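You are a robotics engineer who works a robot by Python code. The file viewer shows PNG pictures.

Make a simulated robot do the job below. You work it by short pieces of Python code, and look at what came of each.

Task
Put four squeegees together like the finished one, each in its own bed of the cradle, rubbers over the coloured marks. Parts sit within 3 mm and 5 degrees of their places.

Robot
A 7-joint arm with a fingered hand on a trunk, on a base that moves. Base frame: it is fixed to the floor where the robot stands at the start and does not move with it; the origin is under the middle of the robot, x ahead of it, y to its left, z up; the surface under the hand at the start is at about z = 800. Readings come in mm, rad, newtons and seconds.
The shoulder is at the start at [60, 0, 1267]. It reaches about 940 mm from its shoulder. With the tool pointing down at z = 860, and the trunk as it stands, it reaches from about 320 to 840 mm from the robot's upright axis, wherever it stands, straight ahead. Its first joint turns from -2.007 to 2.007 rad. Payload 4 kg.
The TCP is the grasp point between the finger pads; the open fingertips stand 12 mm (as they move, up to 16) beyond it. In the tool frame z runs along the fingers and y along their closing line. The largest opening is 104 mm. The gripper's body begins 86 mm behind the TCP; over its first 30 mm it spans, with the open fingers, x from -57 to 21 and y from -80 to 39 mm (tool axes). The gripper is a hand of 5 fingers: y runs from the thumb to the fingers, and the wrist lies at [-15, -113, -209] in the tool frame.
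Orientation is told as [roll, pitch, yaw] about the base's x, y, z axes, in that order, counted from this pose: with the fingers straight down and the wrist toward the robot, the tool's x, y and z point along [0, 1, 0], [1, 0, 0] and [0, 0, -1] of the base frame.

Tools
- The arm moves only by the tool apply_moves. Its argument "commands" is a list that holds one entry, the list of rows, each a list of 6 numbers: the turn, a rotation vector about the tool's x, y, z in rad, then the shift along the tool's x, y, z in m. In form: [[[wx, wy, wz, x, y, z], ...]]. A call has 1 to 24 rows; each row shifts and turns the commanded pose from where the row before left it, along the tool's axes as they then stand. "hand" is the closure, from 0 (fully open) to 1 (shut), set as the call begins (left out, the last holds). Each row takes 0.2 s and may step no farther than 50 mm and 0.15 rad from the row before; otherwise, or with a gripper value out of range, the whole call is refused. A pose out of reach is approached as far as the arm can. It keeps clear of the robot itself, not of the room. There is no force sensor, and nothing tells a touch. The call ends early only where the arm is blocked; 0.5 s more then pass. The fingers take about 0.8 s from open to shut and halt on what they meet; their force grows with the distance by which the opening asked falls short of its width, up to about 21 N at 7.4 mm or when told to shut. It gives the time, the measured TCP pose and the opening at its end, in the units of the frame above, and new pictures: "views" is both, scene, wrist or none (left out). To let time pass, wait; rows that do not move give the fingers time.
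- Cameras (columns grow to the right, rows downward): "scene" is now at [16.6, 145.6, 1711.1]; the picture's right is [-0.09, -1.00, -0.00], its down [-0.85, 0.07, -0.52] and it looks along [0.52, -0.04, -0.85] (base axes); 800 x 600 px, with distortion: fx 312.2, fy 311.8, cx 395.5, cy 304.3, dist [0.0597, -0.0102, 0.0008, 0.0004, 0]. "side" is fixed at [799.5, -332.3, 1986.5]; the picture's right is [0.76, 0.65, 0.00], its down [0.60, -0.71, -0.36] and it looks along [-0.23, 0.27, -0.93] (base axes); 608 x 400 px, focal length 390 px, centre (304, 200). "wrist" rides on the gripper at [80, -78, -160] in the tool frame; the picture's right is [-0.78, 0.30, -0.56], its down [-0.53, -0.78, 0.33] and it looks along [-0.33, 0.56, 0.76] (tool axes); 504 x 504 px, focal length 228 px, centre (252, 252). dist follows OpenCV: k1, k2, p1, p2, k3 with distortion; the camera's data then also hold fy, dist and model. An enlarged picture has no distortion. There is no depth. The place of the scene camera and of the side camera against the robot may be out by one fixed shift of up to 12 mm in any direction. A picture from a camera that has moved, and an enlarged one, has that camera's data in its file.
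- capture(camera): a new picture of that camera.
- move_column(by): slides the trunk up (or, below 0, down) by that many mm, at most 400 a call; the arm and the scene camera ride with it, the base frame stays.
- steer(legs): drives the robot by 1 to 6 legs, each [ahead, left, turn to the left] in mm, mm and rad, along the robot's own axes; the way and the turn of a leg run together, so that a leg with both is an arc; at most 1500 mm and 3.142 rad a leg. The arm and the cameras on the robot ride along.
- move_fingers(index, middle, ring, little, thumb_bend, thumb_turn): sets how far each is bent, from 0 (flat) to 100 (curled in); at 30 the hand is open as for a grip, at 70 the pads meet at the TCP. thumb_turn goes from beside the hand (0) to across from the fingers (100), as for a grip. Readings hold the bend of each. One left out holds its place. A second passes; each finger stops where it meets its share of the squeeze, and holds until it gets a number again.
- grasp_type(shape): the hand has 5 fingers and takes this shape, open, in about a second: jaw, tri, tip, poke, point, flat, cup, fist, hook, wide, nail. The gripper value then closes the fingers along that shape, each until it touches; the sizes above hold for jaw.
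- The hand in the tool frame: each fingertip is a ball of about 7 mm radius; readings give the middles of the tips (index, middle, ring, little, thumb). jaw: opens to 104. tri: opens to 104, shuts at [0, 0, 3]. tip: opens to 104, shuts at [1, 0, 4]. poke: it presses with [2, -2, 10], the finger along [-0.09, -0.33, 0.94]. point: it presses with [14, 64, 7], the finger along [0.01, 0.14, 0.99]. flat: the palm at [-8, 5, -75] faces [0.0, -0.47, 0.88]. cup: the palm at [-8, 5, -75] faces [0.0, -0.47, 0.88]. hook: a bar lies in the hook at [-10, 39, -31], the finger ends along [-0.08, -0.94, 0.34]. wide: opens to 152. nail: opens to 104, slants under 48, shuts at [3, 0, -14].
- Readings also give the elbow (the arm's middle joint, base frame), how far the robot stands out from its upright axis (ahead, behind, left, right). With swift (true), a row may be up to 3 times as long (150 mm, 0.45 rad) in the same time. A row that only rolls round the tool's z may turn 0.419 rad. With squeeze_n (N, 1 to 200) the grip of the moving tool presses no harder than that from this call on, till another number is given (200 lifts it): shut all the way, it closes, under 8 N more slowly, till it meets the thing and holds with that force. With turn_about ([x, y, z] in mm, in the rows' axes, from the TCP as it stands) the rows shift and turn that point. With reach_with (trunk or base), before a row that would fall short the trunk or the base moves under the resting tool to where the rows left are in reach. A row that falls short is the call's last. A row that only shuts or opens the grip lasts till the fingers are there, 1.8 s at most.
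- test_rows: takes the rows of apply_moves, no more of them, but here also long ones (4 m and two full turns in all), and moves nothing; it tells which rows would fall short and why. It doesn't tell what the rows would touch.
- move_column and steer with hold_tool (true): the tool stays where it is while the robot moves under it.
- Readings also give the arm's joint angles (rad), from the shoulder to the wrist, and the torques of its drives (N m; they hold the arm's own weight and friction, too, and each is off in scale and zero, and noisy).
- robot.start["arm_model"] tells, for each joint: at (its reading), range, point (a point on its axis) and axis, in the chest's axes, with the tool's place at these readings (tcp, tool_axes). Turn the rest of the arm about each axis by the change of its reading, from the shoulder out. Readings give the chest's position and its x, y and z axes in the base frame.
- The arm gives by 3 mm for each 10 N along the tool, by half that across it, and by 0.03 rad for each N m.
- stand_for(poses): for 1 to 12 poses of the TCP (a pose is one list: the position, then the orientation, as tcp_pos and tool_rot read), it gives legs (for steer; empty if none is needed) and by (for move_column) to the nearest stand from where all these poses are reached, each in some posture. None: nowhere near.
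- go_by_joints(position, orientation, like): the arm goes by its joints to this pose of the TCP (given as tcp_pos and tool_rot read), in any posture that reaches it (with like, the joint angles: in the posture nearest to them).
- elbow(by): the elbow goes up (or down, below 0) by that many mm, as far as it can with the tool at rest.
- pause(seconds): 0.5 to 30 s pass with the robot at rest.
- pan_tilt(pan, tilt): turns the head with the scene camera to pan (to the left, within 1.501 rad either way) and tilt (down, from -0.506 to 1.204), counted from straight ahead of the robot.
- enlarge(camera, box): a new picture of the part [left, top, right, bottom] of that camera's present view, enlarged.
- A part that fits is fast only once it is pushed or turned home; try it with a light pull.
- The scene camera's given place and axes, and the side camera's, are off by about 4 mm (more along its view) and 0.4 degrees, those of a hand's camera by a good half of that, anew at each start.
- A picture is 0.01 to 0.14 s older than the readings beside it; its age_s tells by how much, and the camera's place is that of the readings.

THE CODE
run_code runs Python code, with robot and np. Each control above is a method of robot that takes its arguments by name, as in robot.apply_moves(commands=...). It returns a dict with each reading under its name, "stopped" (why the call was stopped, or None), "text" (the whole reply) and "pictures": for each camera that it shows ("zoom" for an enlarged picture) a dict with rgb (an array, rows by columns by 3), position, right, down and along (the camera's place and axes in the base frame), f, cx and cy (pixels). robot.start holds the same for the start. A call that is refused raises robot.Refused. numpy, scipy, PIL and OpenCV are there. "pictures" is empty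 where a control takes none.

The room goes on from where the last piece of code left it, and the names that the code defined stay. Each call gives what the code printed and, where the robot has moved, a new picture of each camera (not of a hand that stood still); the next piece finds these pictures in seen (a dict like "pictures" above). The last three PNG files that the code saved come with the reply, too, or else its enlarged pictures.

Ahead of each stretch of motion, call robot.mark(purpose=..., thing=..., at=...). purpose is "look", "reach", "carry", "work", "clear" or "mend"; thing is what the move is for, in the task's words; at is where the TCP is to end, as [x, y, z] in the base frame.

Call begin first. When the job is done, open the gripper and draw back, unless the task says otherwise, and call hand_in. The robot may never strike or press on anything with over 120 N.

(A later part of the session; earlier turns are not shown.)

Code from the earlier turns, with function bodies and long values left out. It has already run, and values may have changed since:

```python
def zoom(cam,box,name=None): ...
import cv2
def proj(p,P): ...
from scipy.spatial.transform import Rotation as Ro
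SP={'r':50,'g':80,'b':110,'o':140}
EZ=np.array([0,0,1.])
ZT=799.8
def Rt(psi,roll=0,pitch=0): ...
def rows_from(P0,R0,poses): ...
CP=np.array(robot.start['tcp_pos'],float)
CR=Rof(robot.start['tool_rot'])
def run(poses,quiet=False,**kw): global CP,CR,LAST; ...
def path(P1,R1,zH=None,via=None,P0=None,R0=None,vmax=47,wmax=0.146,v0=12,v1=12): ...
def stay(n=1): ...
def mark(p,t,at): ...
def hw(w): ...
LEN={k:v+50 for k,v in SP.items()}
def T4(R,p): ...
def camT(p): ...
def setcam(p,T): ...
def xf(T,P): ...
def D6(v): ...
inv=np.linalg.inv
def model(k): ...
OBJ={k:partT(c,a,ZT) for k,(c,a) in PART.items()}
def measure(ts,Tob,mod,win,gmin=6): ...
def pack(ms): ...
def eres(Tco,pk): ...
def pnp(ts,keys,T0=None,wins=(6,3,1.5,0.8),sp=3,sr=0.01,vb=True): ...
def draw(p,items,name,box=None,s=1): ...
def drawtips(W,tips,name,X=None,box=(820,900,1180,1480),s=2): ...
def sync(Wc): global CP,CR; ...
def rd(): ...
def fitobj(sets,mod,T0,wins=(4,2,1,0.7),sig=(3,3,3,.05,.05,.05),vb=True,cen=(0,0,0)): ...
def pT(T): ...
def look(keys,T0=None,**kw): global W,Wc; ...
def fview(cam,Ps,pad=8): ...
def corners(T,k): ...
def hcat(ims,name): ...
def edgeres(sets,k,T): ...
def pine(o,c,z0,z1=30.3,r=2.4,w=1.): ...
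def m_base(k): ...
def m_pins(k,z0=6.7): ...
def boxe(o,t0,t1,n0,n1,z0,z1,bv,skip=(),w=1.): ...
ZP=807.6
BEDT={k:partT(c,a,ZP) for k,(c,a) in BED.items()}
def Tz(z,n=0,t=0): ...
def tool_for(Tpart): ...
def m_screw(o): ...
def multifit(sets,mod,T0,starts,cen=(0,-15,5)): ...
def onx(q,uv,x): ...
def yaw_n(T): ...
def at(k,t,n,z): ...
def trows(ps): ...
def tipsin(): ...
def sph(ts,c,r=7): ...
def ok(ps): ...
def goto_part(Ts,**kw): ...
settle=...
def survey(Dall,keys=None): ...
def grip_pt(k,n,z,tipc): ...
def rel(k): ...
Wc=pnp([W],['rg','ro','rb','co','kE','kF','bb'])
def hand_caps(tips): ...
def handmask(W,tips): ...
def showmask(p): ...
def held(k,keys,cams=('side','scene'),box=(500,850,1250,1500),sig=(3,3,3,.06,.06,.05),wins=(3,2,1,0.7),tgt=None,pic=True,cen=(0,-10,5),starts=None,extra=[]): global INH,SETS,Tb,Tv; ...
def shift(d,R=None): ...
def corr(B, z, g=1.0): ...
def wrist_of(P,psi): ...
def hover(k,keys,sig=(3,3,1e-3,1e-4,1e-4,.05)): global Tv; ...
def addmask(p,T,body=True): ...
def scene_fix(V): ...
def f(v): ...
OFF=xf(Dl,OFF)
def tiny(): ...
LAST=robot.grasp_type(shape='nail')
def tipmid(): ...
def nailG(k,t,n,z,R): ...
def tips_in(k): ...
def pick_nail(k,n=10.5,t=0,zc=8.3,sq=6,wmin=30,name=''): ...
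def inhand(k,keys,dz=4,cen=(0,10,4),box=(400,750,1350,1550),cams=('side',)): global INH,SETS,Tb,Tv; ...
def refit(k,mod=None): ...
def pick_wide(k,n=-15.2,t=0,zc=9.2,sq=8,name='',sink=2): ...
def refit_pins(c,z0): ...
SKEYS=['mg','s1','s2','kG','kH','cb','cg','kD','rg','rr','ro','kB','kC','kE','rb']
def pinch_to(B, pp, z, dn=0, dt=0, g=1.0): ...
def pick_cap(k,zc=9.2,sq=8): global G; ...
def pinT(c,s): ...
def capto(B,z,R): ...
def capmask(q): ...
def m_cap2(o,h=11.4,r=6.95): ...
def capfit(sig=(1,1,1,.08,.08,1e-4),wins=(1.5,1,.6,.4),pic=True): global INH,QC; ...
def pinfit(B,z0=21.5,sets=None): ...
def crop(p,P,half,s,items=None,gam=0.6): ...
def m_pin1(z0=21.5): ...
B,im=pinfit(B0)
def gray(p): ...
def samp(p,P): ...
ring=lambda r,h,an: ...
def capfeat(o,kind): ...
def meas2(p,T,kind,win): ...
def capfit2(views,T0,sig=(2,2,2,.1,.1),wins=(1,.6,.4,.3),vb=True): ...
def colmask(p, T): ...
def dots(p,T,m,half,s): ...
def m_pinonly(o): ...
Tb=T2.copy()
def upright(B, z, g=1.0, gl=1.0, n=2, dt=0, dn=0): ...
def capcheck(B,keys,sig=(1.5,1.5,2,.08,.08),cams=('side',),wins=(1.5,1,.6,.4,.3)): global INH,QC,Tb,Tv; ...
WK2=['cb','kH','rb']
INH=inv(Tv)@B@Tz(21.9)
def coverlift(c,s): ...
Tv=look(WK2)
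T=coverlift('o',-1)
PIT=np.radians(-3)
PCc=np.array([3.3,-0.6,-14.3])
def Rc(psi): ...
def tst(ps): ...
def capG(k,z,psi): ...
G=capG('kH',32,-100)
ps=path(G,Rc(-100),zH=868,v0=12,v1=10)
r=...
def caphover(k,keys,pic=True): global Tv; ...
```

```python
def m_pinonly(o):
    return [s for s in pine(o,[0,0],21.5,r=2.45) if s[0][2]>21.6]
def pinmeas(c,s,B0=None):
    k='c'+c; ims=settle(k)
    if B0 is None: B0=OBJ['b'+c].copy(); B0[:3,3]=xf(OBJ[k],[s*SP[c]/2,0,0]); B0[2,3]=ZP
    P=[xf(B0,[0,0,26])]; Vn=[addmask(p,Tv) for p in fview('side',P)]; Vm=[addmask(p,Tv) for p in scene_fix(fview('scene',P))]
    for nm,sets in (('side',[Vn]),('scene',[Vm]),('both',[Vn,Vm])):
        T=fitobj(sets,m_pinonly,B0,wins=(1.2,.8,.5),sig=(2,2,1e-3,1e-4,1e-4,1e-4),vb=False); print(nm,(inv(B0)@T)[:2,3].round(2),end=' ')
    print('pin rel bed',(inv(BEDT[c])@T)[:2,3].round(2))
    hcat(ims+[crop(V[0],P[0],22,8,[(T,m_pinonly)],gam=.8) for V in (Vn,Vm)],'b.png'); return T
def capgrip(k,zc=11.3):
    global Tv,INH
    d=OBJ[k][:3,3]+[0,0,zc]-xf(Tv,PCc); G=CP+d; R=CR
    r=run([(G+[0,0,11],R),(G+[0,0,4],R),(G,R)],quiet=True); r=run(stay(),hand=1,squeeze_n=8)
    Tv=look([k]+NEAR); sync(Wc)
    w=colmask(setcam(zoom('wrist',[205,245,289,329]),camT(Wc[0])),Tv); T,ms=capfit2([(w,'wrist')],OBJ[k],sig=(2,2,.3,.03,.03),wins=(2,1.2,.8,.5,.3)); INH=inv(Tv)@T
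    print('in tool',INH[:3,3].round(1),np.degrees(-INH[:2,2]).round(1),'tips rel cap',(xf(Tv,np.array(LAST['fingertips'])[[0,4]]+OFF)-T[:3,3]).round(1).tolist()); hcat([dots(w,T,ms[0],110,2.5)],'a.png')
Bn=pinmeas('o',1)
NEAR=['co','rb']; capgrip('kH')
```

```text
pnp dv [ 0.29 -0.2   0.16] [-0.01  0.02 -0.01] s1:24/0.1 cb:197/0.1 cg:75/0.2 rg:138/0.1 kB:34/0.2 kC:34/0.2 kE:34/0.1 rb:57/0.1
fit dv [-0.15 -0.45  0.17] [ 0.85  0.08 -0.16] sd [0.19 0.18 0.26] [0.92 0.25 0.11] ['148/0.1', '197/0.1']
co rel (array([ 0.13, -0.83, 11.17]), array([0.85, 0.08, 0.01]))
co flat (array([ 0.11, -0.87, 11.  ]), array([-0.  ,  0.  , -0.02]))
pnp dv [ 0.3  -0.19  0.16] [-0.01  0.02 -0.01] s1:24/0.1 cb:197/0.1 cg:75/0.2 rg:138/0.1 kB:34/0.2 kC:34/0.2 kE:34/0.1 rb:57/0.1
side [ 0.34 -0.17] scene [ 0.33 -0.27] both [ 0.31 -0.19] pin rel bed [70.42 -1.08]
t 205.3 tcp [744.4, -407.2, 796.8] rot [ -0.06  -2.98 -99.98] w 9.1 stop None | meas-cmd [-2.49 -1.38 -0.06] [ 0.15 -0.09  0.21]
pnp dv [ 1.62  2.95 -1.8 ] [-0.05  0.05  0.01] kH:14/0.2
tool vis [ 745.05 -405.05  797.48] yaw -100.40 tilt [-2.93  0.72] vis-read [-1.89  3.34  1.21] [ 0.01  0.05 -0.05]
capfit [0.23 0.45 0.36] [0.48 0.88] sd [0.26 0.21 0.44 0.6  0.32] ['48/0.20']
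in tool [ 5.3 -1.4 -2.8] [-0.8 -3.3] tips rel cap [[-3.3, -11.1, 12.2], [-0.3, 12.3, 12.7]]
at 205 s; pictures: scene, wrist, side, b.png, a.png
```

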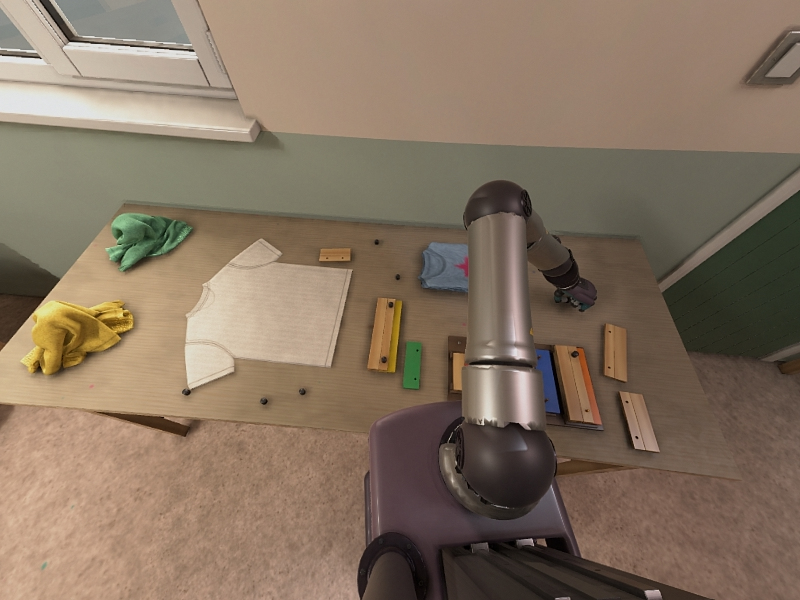

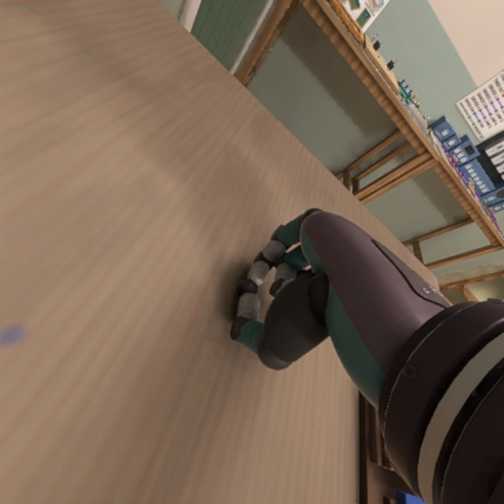

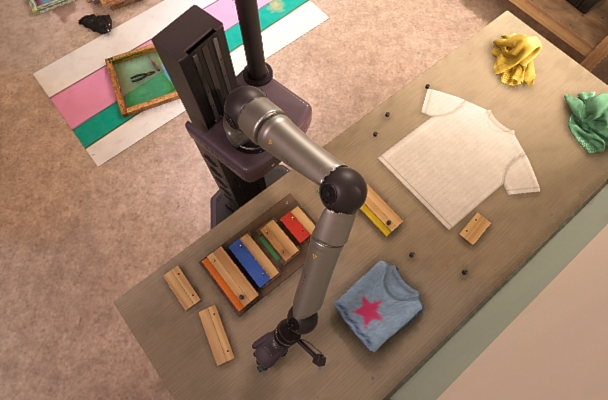

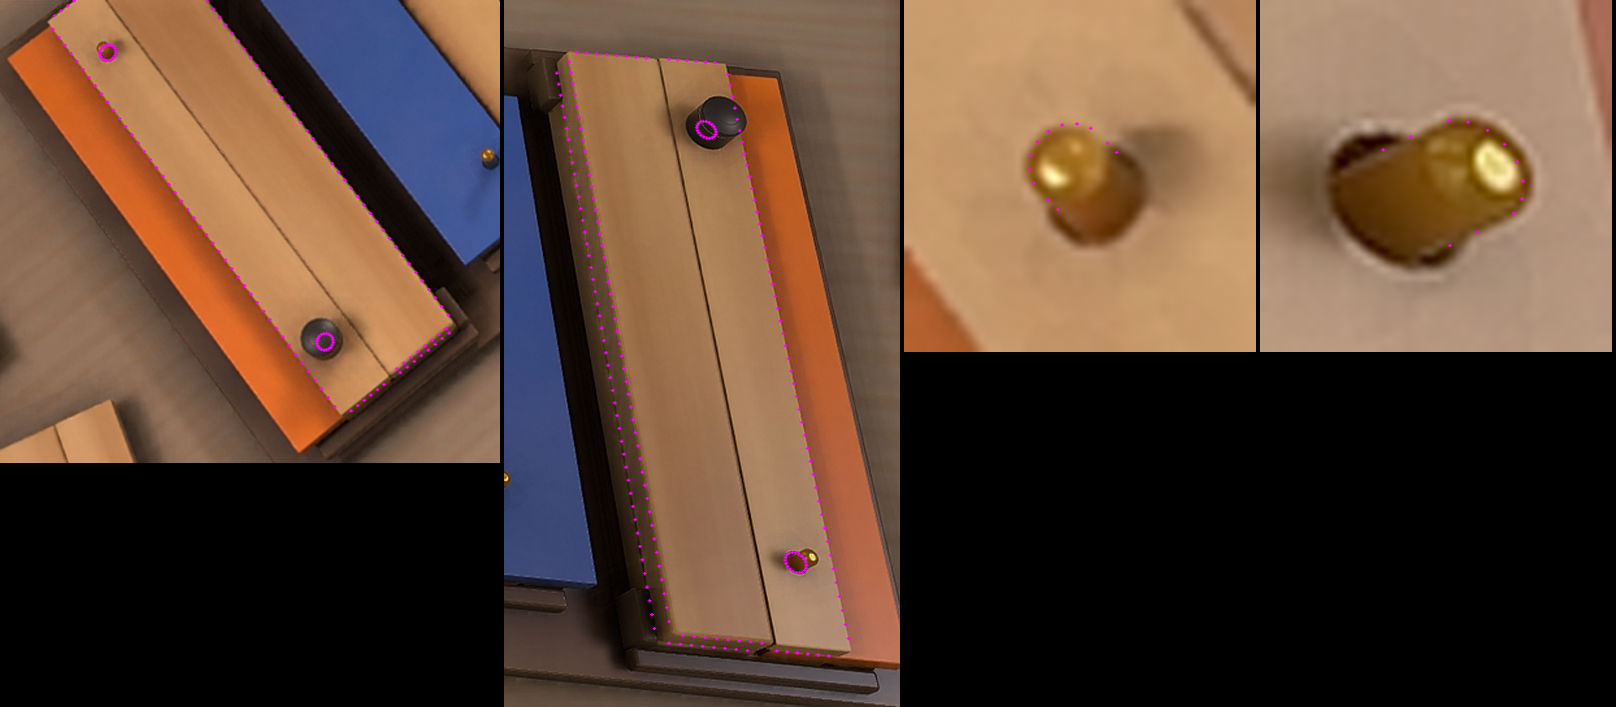

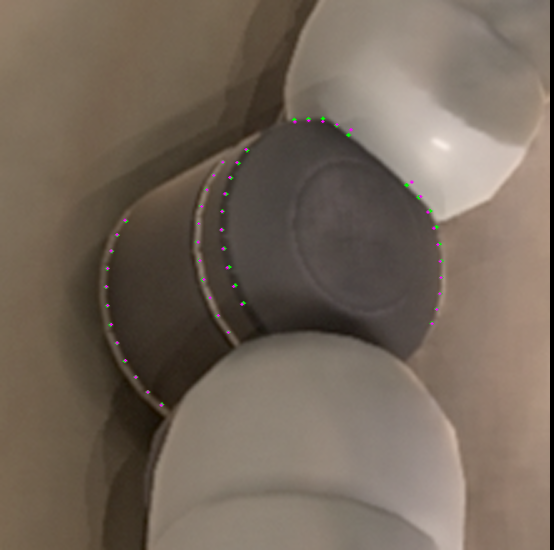

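```python
def sep(): t=np.array(LAST['fingertips']); return np.linalg.norm(t[0]-t[4])
def capR(psi):
    # tool turn that holds the gripped cap upright, at this yaw
    R=Rc(psi); ax=R@INH[:3,2]; wv=np.cross(ax,EZ); return Ro.from_rotvec(wv).as_matrix()@R
def capcarry(B,psi,z=44,zH=868,via=None,sq=12):
    R=capR(psi); G=capto(B,z,R); mark('carry','cap',capto(B,21.5,R))
    r=run([(CP+[0,0,z_],CR) for z_ in (6,15,27)],hand=1,squeeze_n=sq,quiet=True); print('sep',sep())
    assert 19<sep()<28
    ps=path(G,R,zH=zH,v0=16,v1=8,via=via); assert ok(ps); run(ps)
def m_pinw(o): return [s for s in pine(o,[0,0],22.5,r=2.45) if s[0][2]>22.6]
def pinw(B):
    u=proj(Wc[0],xf(B,[0,0,30]))/4; b=[int(u[0]-42),int(u[1]-42)]; w=setcam(zoom('wrist',b+[b[0]+84,b[1]+84]),camT(Wc[0])); w=colmask(w,Tv)
    for P,r in [(xf(Tb,[0,0,z]),7.6) for z in (1,6,10)]:
        u=proj(w,P); cv2.circle(w['mask'],(int(u[0]),int(u[1])),int(r*w['f']/((P-w['position'])@w['along'])),255,-1)
    T=fitobj([[w]],m_pinw,B,wins=(1.2,.8,.5),sig=(.6,.6,1e-3,1e-4,1e-4,1e-4)); print('wrist pin',(inv(B)@T)[:2,3].round(2))
    hcat([crop(w,xf(B,[0,0,30]),90,4,[(T,m_pinw),(B,m_pinw)],gam=.8)],'b.png'); return T
B=Bn; capcarry(B,-115)
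WK=['co','cb','cg','rb','bg']; e=capcheck(B,WK); Bw=pinw(B)
```

```text
sep 23.03323685459775
t 208.9 tcp [429.2, -324.0, 848.4] rot [   0.74   -3.09 -114.42] w 6.9 stop None | meas-cmd [-0.06 -7.47 -0.44] [ 0.22 -0.06  0.62]
pnp dv [ 1.6   3.45 -0.39] [ 0.25 -0.04  0.02] co:103/0.1 cb:129/0.1 cg:139/0.1 rb:88/0.1
tool vis [ 429.89 -321.93  848.66] yaw -114.54 tilt [-3.32  0.56] vis-read [-1.5   2.6  -0.01] [-0.21 -0.03  0.14]
wrist only [-3.24  4.67 44.29] [-0.7 -0.5]
capfit [-0.07 -0.06 -0.13] [0.25 0.11] sd [0.13 0.11 0.24 0.54 0.35] ['48/0.20', '23/0.19']
cap rel pin [-3.15  4.69 44.16] lean t,n [-0.8 -0.3] in tool [ 6.7 -2.2 -3.1] [-1.6 -2.8] tips [[4.7, 8.7, -14.5], [2.8, -12.6, -15.4]]
fit dv [-0.13  0.09  0.  ] [-0. -0.  0.] sd [0.25 0.18 0.  ] [0.01 0.01 0.01] ['12/0.2']
wrist pin [-0.13  0.09]
at 209 s; pictures: scene, wrist, side, a.png, b.png
```

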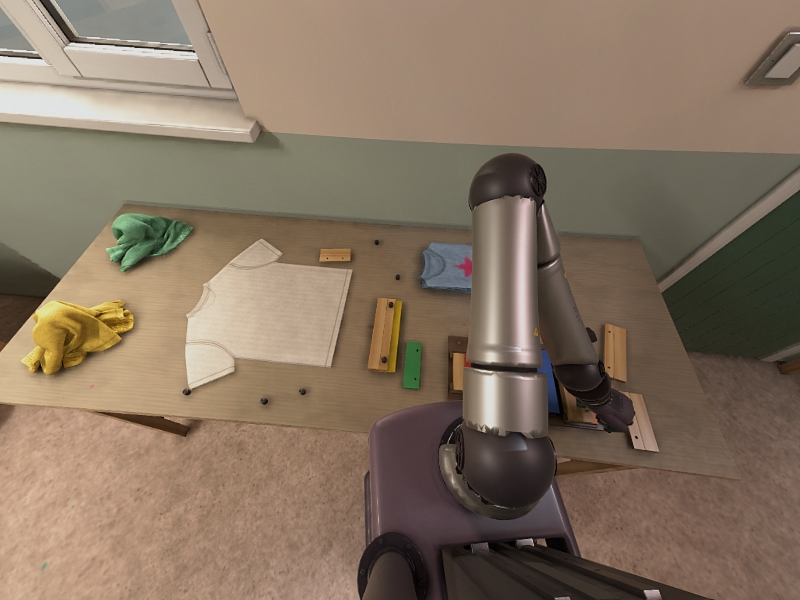

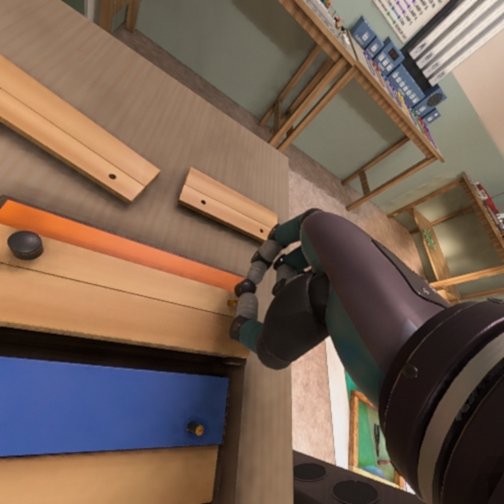

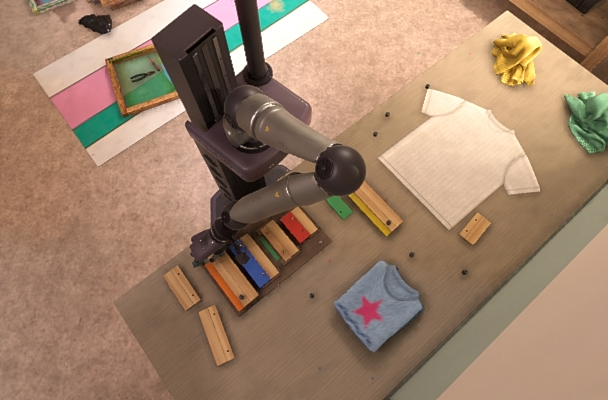

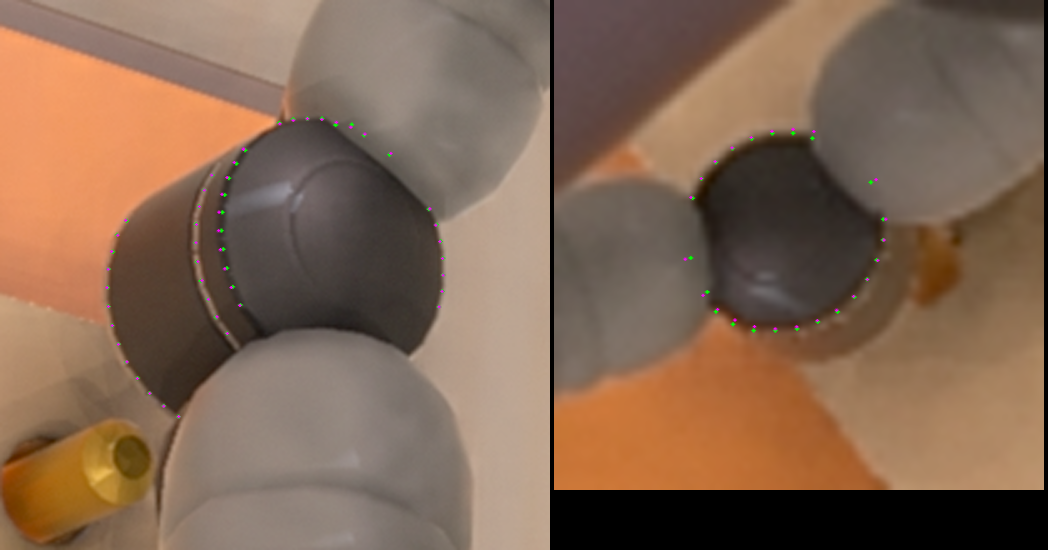

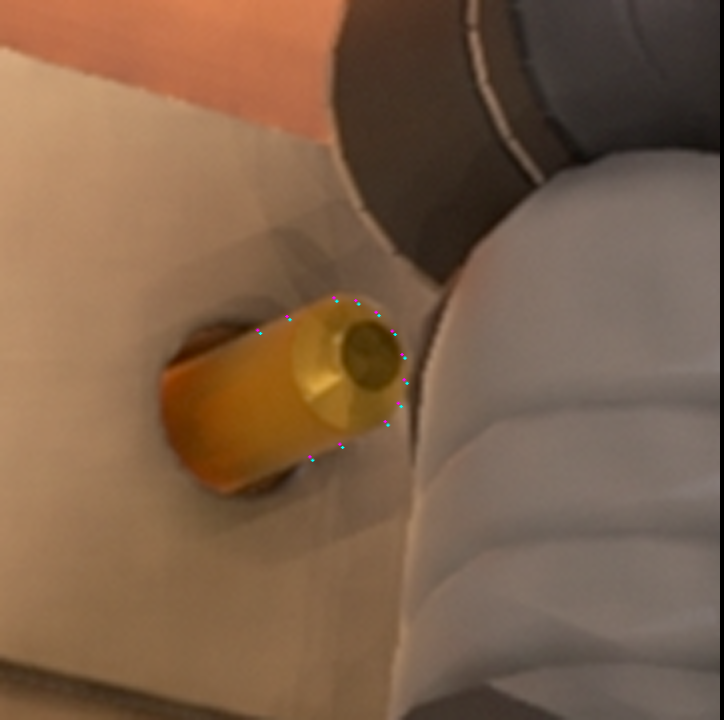

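```python
B[:3,3]=(B[:3,3]+Bw[:3,3])/2
d=corr(B,32.5,0.88); r=run([shift(d*[0.75,0.75,0.45]),shift(d*[1,1,0.85]),shift(d)])
e=capcheck(B,WK)
```

```text
t 209.9 tcp [427.3, -318.1, 836.8] rot [   0.74   -3.15 -114.31] w 6.8 stop None | meas-cmd [-0.65 -0.67 -0.2 ] [0.15 0.07 0.23]
pnp dv [ 1.81  3.35 -1.38] [ 0.21 -0.18 -0.09] co:95/0.1 cb:130/0.1 cg:144/0.1 rb:86/0.1
tool vis [ 427.95 -317.58  835.92] yaw -114.57 tilt [-3.33  0.6 ] vis-read [-0.81  3.03  0.63] [-0.09 -0.11  0.26]
wrist only [-0.26  0.78 31.2 ] [-1.4 -0.2]
capfit [0.04 0.02 0.06] [0.14 0.09] sd [0.12 0.11 0.22 0.61 0.37] ['50/0.20', '24/0.16']
cap rel pin [-0.29  0.74 31.27] lean t,n [-1.5 -0.1] in tool [ 6.6 -2.1 -3. ] [-2.3 -2.8] tips [[4.7, 8.7, -14.5], [2.8, -12.6, -15.4]]
at 210 s; pictures: scene, wrist, side, a.png
```

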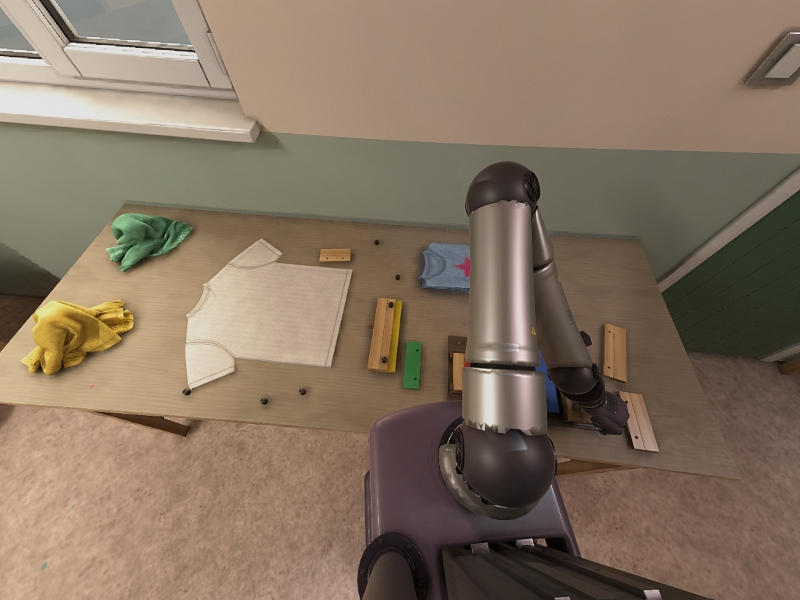

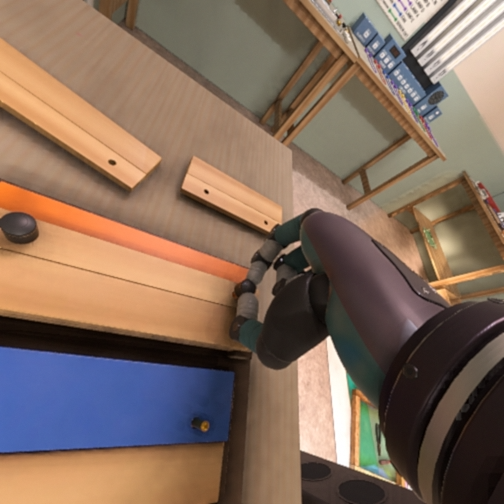

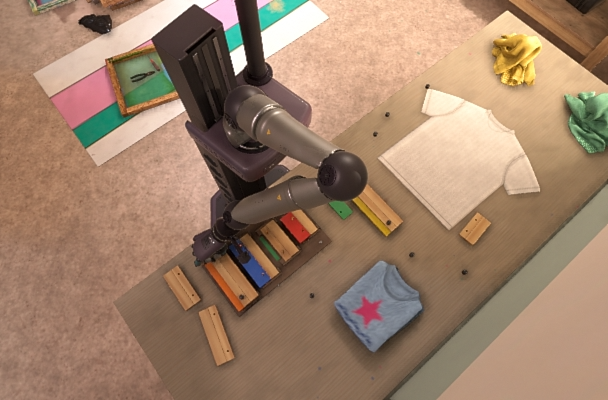

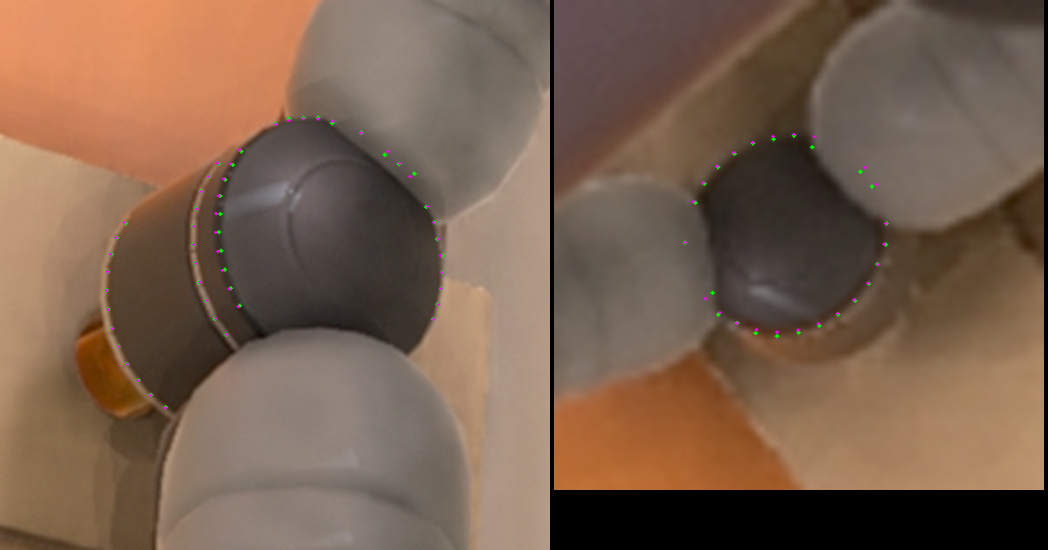

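```python
mark('work','cap',capto(B,21.5,CR))
d=corr(B,26,0.9); r=run([shift(d*[1,1,0.12]),shift(d*[1,1,.5]),shift(d)])
e=capcheck(B,WK)
```

```text
t 210.8 tcp [427.1, -318.3, 830.8] rot [   0.8    -3.04 -114.36] w 6.8 stop None | meas-cmd [-0.71 -1.43  0.15] [ 0.24 -0.07  0.2 ]
pnp dv [ 1.75  4.77 -1.06] [ 0.2  -0.11 -0.01] co:90/0.1 cb:131/0.1 cg:143/0.1 rb:86/0.1
tool vis [ 427.53 -316.47  831.16] yaw -114.57 tilt [-3.32  0.58] vis-read [-1.32  4.24 -0.1 ] [-0.14 -0.08  0.16]
wrist only [ 0.38 -0.11 26.25] [-1.3 -0.2]
capfit [0.12 0.09 0.23] [0.07 0.1 ] sd [0.13 0.12 0.24 0.62 0.37] ['47/0.24', '18/0.13']
cap rel pin [ 0.26 -0.2  26.47] lean t,n [-1.4 -0.1] in tool [ 6.7 -2.1 -2.9] [-2.2 -2.8] tips [[4.7, 8.7, -14.5], [2.8, -12.6, -15.4]]
at 211 s; pictures: scene, wrist, side, a.png
```

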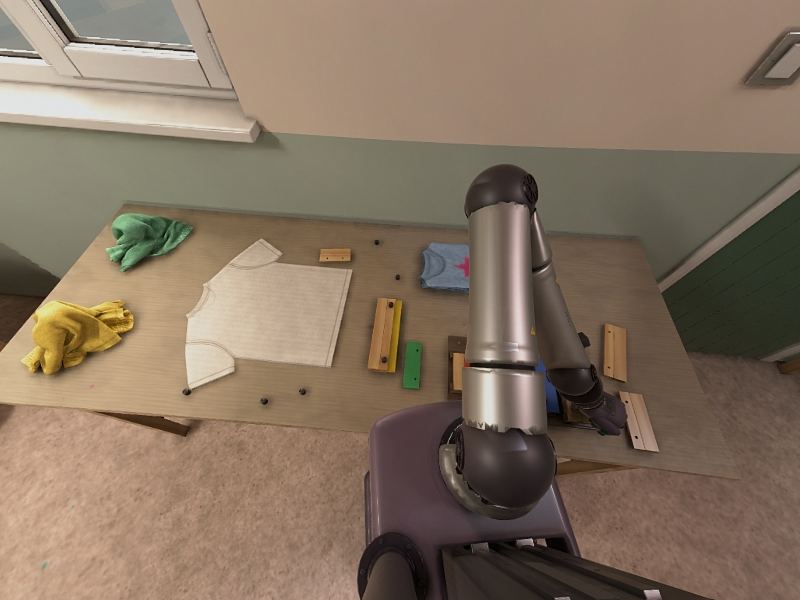

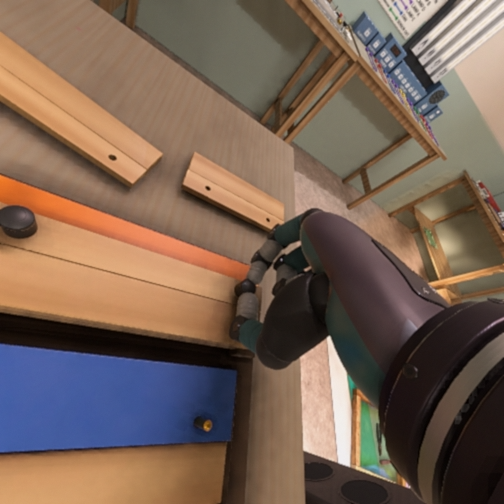

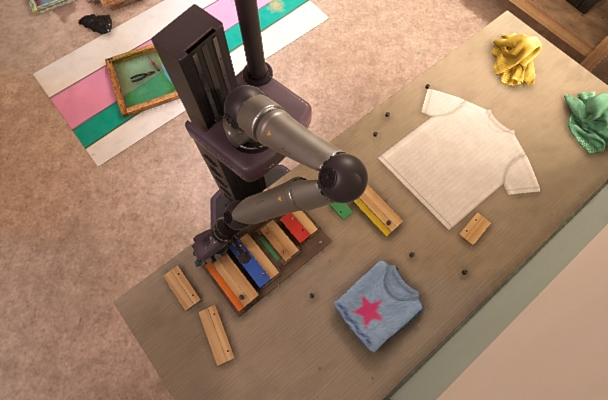

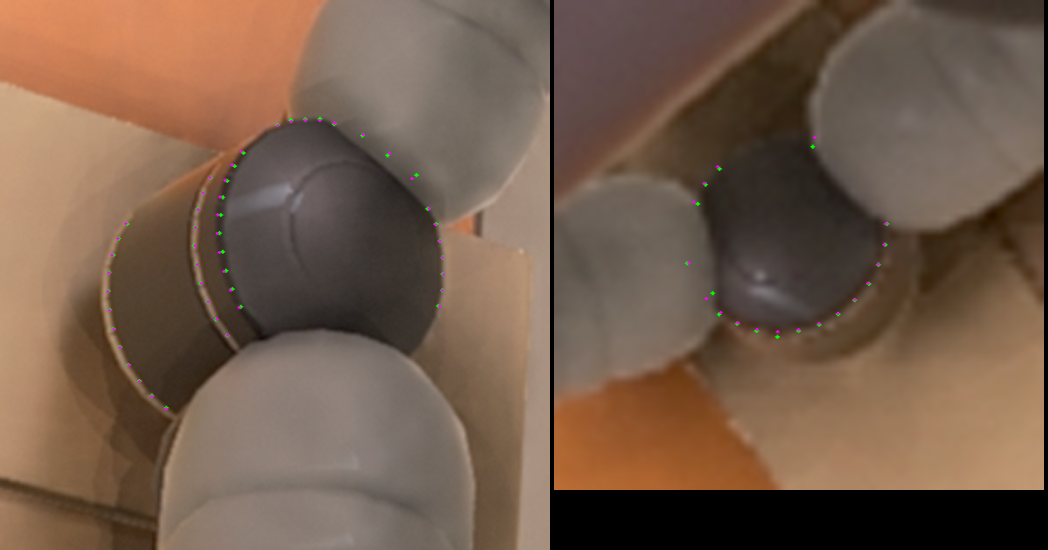

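```python
def cappress(B,extra=7):
    global ZPR
    h=(inv(B)@Tb)[2,3]-21.4; z0=Tv[2,3]
    r=run([shift([0,0,-h*.4]),shift([0,0,-h-.5]),shift([0,0,-h-extra/2]),shift([0,0,-h-extra])],hand=1,squeeze_n=200)
    e=capcheck(B,WK,sig=(1,1,3,.05,.05),wins=(2.5,1.5,1,.6,.4,.3)); ZPR=h+extra-(z0-Tv[2,3]); print('arm gave',ZPR)
cappress(B)
```

```text
t 212.0 tcp [427.7, -316.9, 825.9] rot [   1.2    -3.32 -114.71] w 7.3 stop None | meas-cmd [ 0.17 -0.43  6.81] [-0.2  -0.29 -0.11]
pnp dv [ 1.16  2.49 -1.73] [ 0.22 -0.18 -0.11] co:81/0.1 cb:128/0.1 cg:144/0.1 rb:86/0.1
tool vis [ 427.36 -316.15  825.58] yaw -114.77 tilt [-3.63  0.29] vis-read [0.07 2.32 0.84] [-0.09 -0.1   0.28]
wrist only [ 0.3   0.57 21.36] [ 0.6 -1.3]
capfit [0.07 0.05 0.12] [0.03 0.07] sd [0.13 0.11 0.23 0.64 0.35] ['47/0.22', '18/0.26']
cap rel pin [ 0.24  0.52 21.48] lean t,n [ 0.5 -1.2] in tool [ 7.2 -1.2 -3.4] [-0.5 -2.4] tips [[3.6, 10.5, -14.2], [4.5, -13.3, -16.1]]
arm gave 6.490314459323351
at 212 s; pictures: scene, wrist, side, a.png
```

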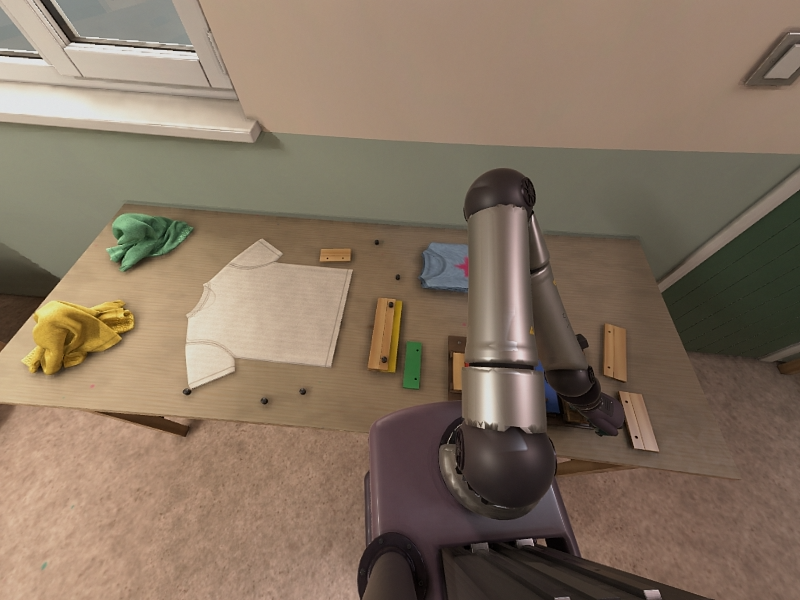

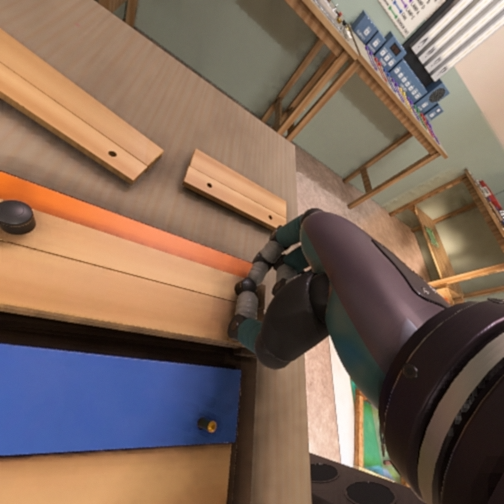

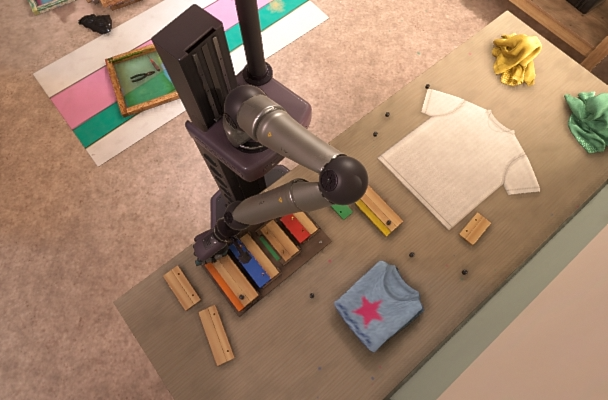

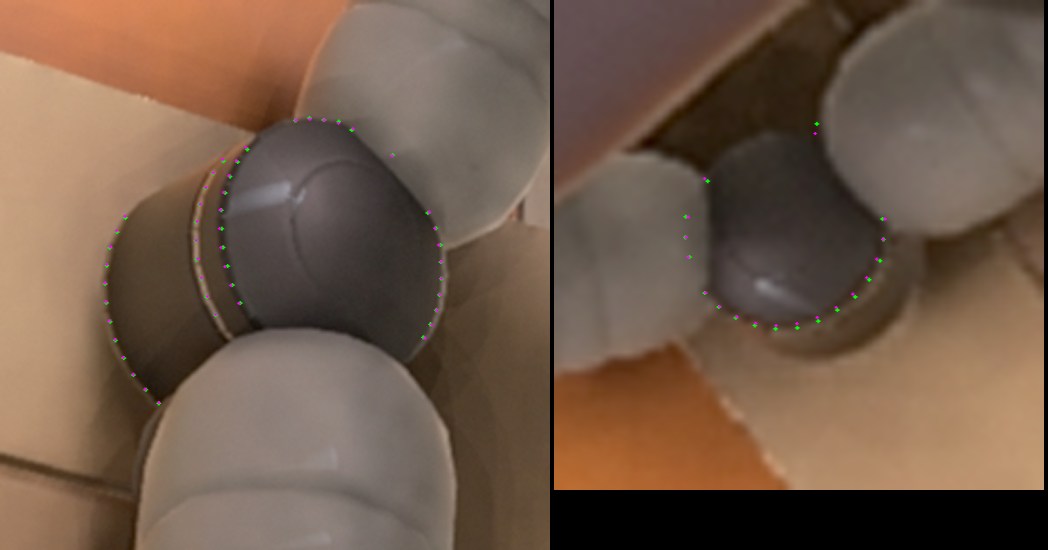

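```python
def cappull(B,c,s,up=4.2):
    r=run([shift([0,0,ZPR*.7]),shift([0,0,ZPR+up])]); k='c'+c
    e=capcheck(B,[x for x in WK if x[1]!=c or x[0]=='m'],cams=()); h=e[2,3]-21.4; L=LEN[c]/2; cen=(-s*L,-15,0)
    best=[]
    for dz in (0,h):
        a_=-s*dz/(L+SP[c]/2); Cn=T4(np.eye(3),cen); T0=OBJ[k]@Cn@D6(np.array([0,0,0,0,a_,0.]))@inv(Cn)
        T=fitobj([Wc,[addmask(p,Tv) for p in fview('side',corners(OBJ[k],k))]],model(k),T0,wins=(1.5,1.2,.8),sig=(1,1,.2,.03,.05,.01),vb=False,cen=cen)
        ms=measure(Wc,T,model(k),.8); pk=pack(ms); sc=np.sum(np.exp(-(eres(inv(camT(Wc[0]))@T,pk)/0.6)**2)*pk[3]/Wc[0]['f'])
        best.append((sc,xf(inv(OBJ[k])@T,[s*SP[c]/2,0,0])[2],T))
    print('cap rose %.1f;'%h,'cover rose (score, mm)',[(round(b[0]),round(b[1],1)) for b in best]); T=max(best,key=lambda b:b[0])[2]
    hcat([crop(Wc[0],xf(B,[0,-8,20]),300,1.5,[(T,model(k)),(OBJ[k],model(k))],gam=.8)],'b.png'); return h
h=cappull(B,'o',1)
```

```text
t 213.0 tcp [427.3, -318.5, 829.0] rot [   0.92   -3.15 -114.36] w 5.9 stop None | meas-cmd [-0.06 -2.35 -7.27] [0.39 0.2  0.39]
pnp dv [ 2.17  3.26 -0.68] [ 0.19 -0.1  -0.12] cb:131/0.1 cg:143/0.1 rb:86/0.1
tool vis [ 427.69 -316.47  828.58] yaw -114.59 tilt [-3.4   0.49] vis-read [-1.7   2.78  0.48] [-0.08 -0.03  0.24]
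wrist only [ 0.15  0.81 23.23] [-0.4 -1.4]
cap rel pin [ 0.15  0.81 23.23] lean t,n [-0.4 -1.4] in tool [ 6.9 -1.1 -2.2] [-1.  -1.8] tips [[4.3, 8.8, -13.2], [4.5, -12.6, -14.8]]
cap rose 1.8; cover rose (score, mm) [(38, np.float64(1.8)), (38, np.float64(1.8))]
at 213 s; pictures: scene, wrist, side, a.png, b.png
```

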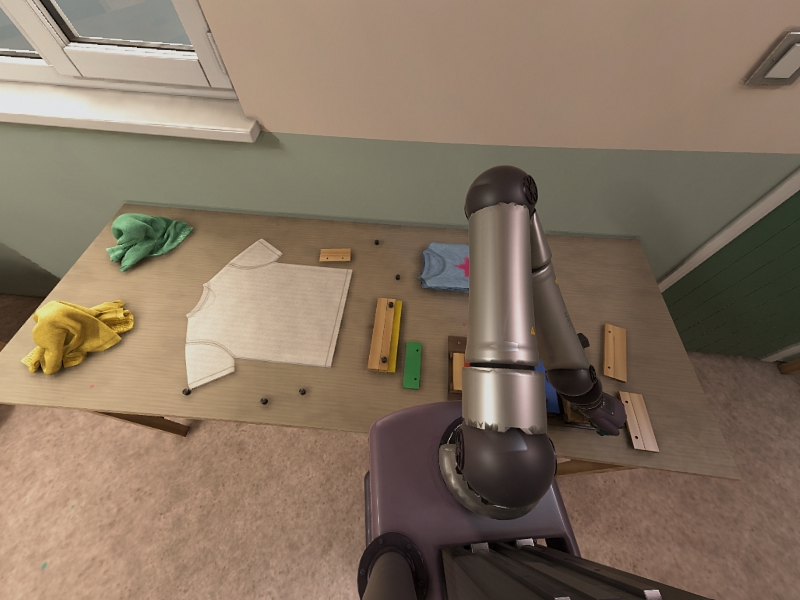

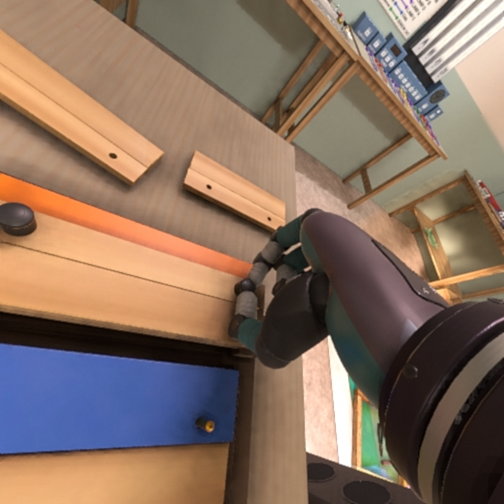

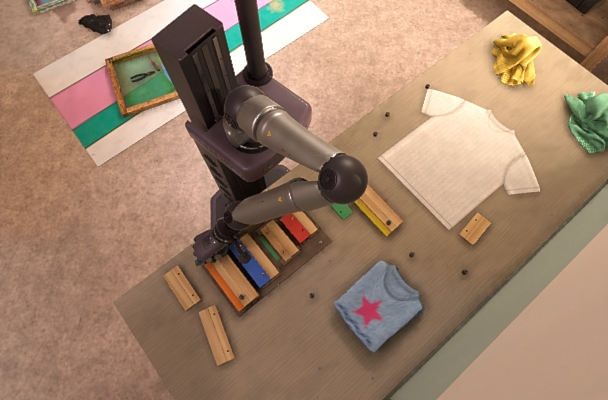

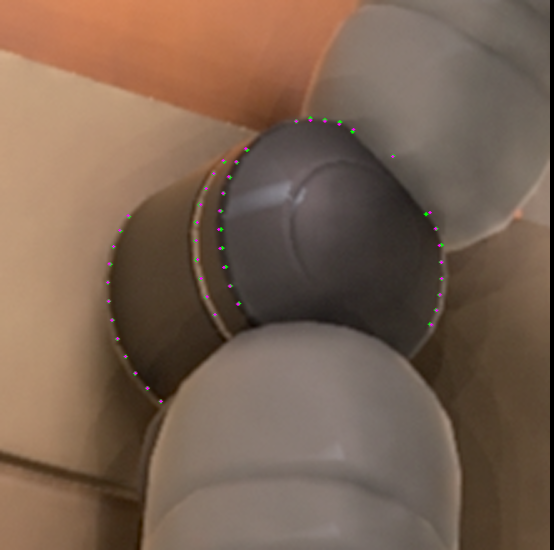

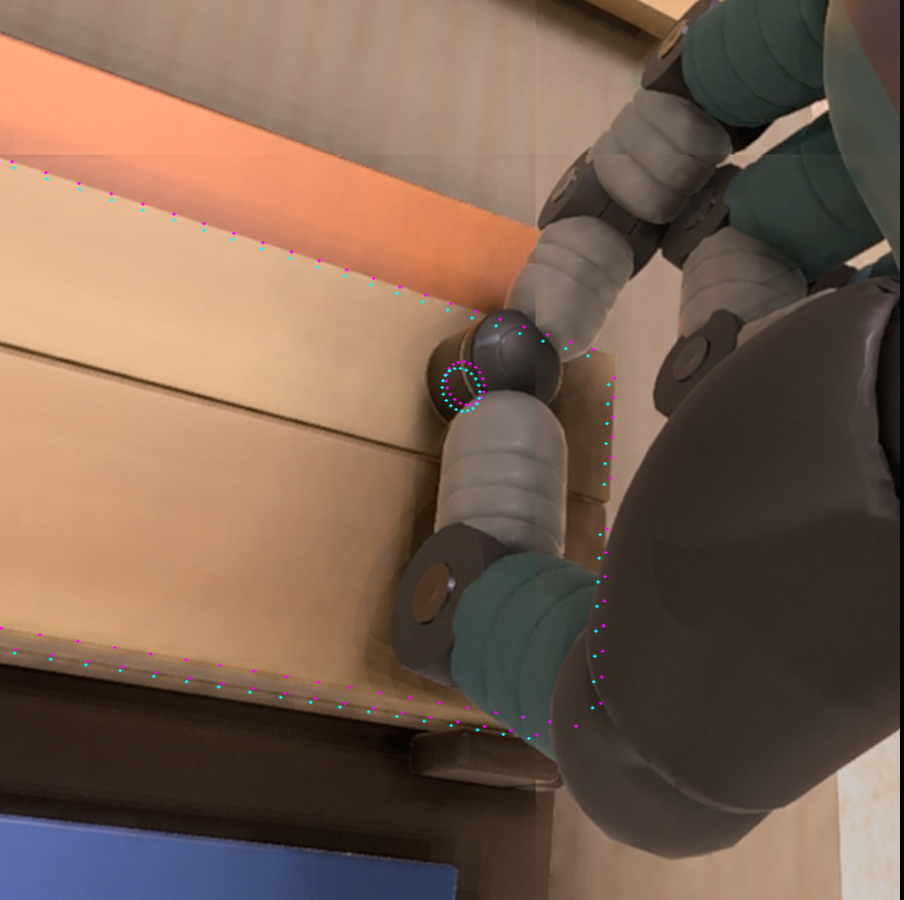

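```python
def caprelease(h):
    r=run([shift([0,0,-h-0.8])],quiet=True); mark('clear','cap',CP+[0,0,25]); r=run(stay(),hand=hw(24),quiet=True)
R=Rt(yaw_n(OBJ['rg'])); G=nailG('rg',0,8.5,ZT+34-14,R); print(G,yaw_n(OBJ['rg']))
ps=path(G,R,zH=885,via=(690,-130),P0=CP+[0,0,-2.6],v1=10)
print(tst([shift([0,0,-2.6])]+ps),len(ps))
```

```text
[588.85  71.45 819.8 ] 79.7306390890588
every row is in reach 26
at 213 s; pictures: scene, wrist, side
```

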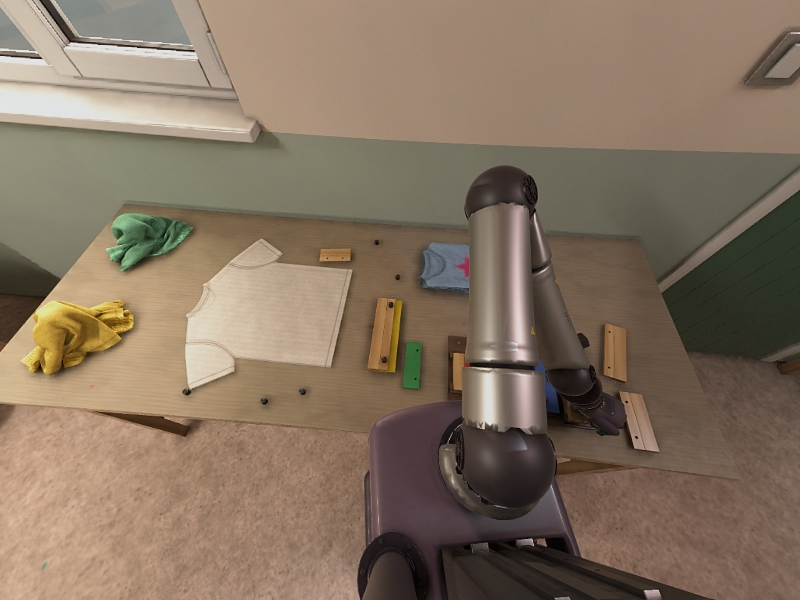

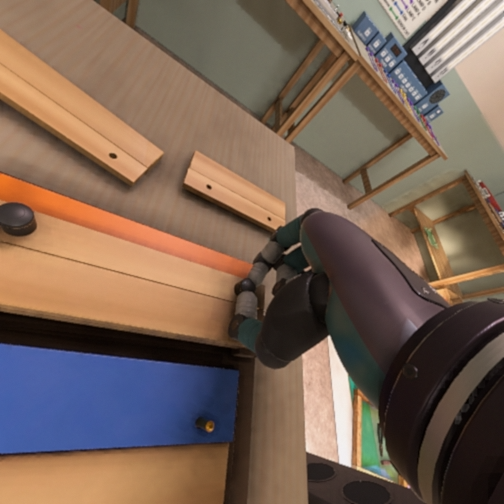

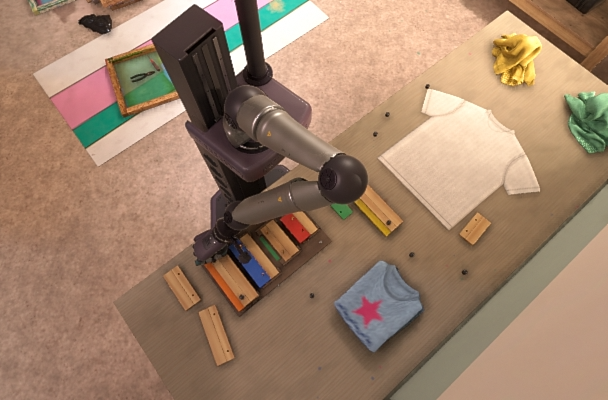

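```python
mark('work','cap',CP+[0,0,-2]); caprelease(h)
mark('reach','green rubber',nailG('rg',0,3,ZT+8-14,R))
ps=path(G,R,zH=885,via=(690,-130),v1=10); r=run(ps,hand=hw(48)); print(r['fingertips'][::4])
SKEYS[:]=[k for k in SKEYS if k!='rg']+['co']
hover('rg',['rg','ry','kC','kB','rr','s2'])
```

```text
t 222.3 tcp [587.1, 70.2, 823.1] rot [ 0.29 -0.06 79.81] w 49.0 stop None | meas-cmd [-1.75 -1.25  3.3 ] [0.11 0.27 0.08]
[[1.3, 31.1, -13.4], [0.3, -32.2, -14.5]]
pnp dv [ 3.24 -0.09  1.58] [-0.02 -0.11 -0.22] rg:87/0.3 ry:43/0.5 kC:34/0.4 kB:34/0.6 rr:7/0.2
tool vis [588.04  70.85 823.84] yaw 79.62 tilt [0.08 0.15] vis-read [3.12 1.24 0.49] [-0.15 -0.02  0.2 ]
fit dv [ 0.01 -0.02  0.  ] [ 0.    0.   -0.04] sd [0.12 0.1  0.  ] [0.01 0.01 0.16] ['87/0.3']
tips in rg [[-1.1, 38.8, 37.5], [9.3, 4.3, 70.4], [-0.2, -24.5, 38.5]] dyaw -0.11
at 222 s; pictures: scene, wrist, side, a.png
```

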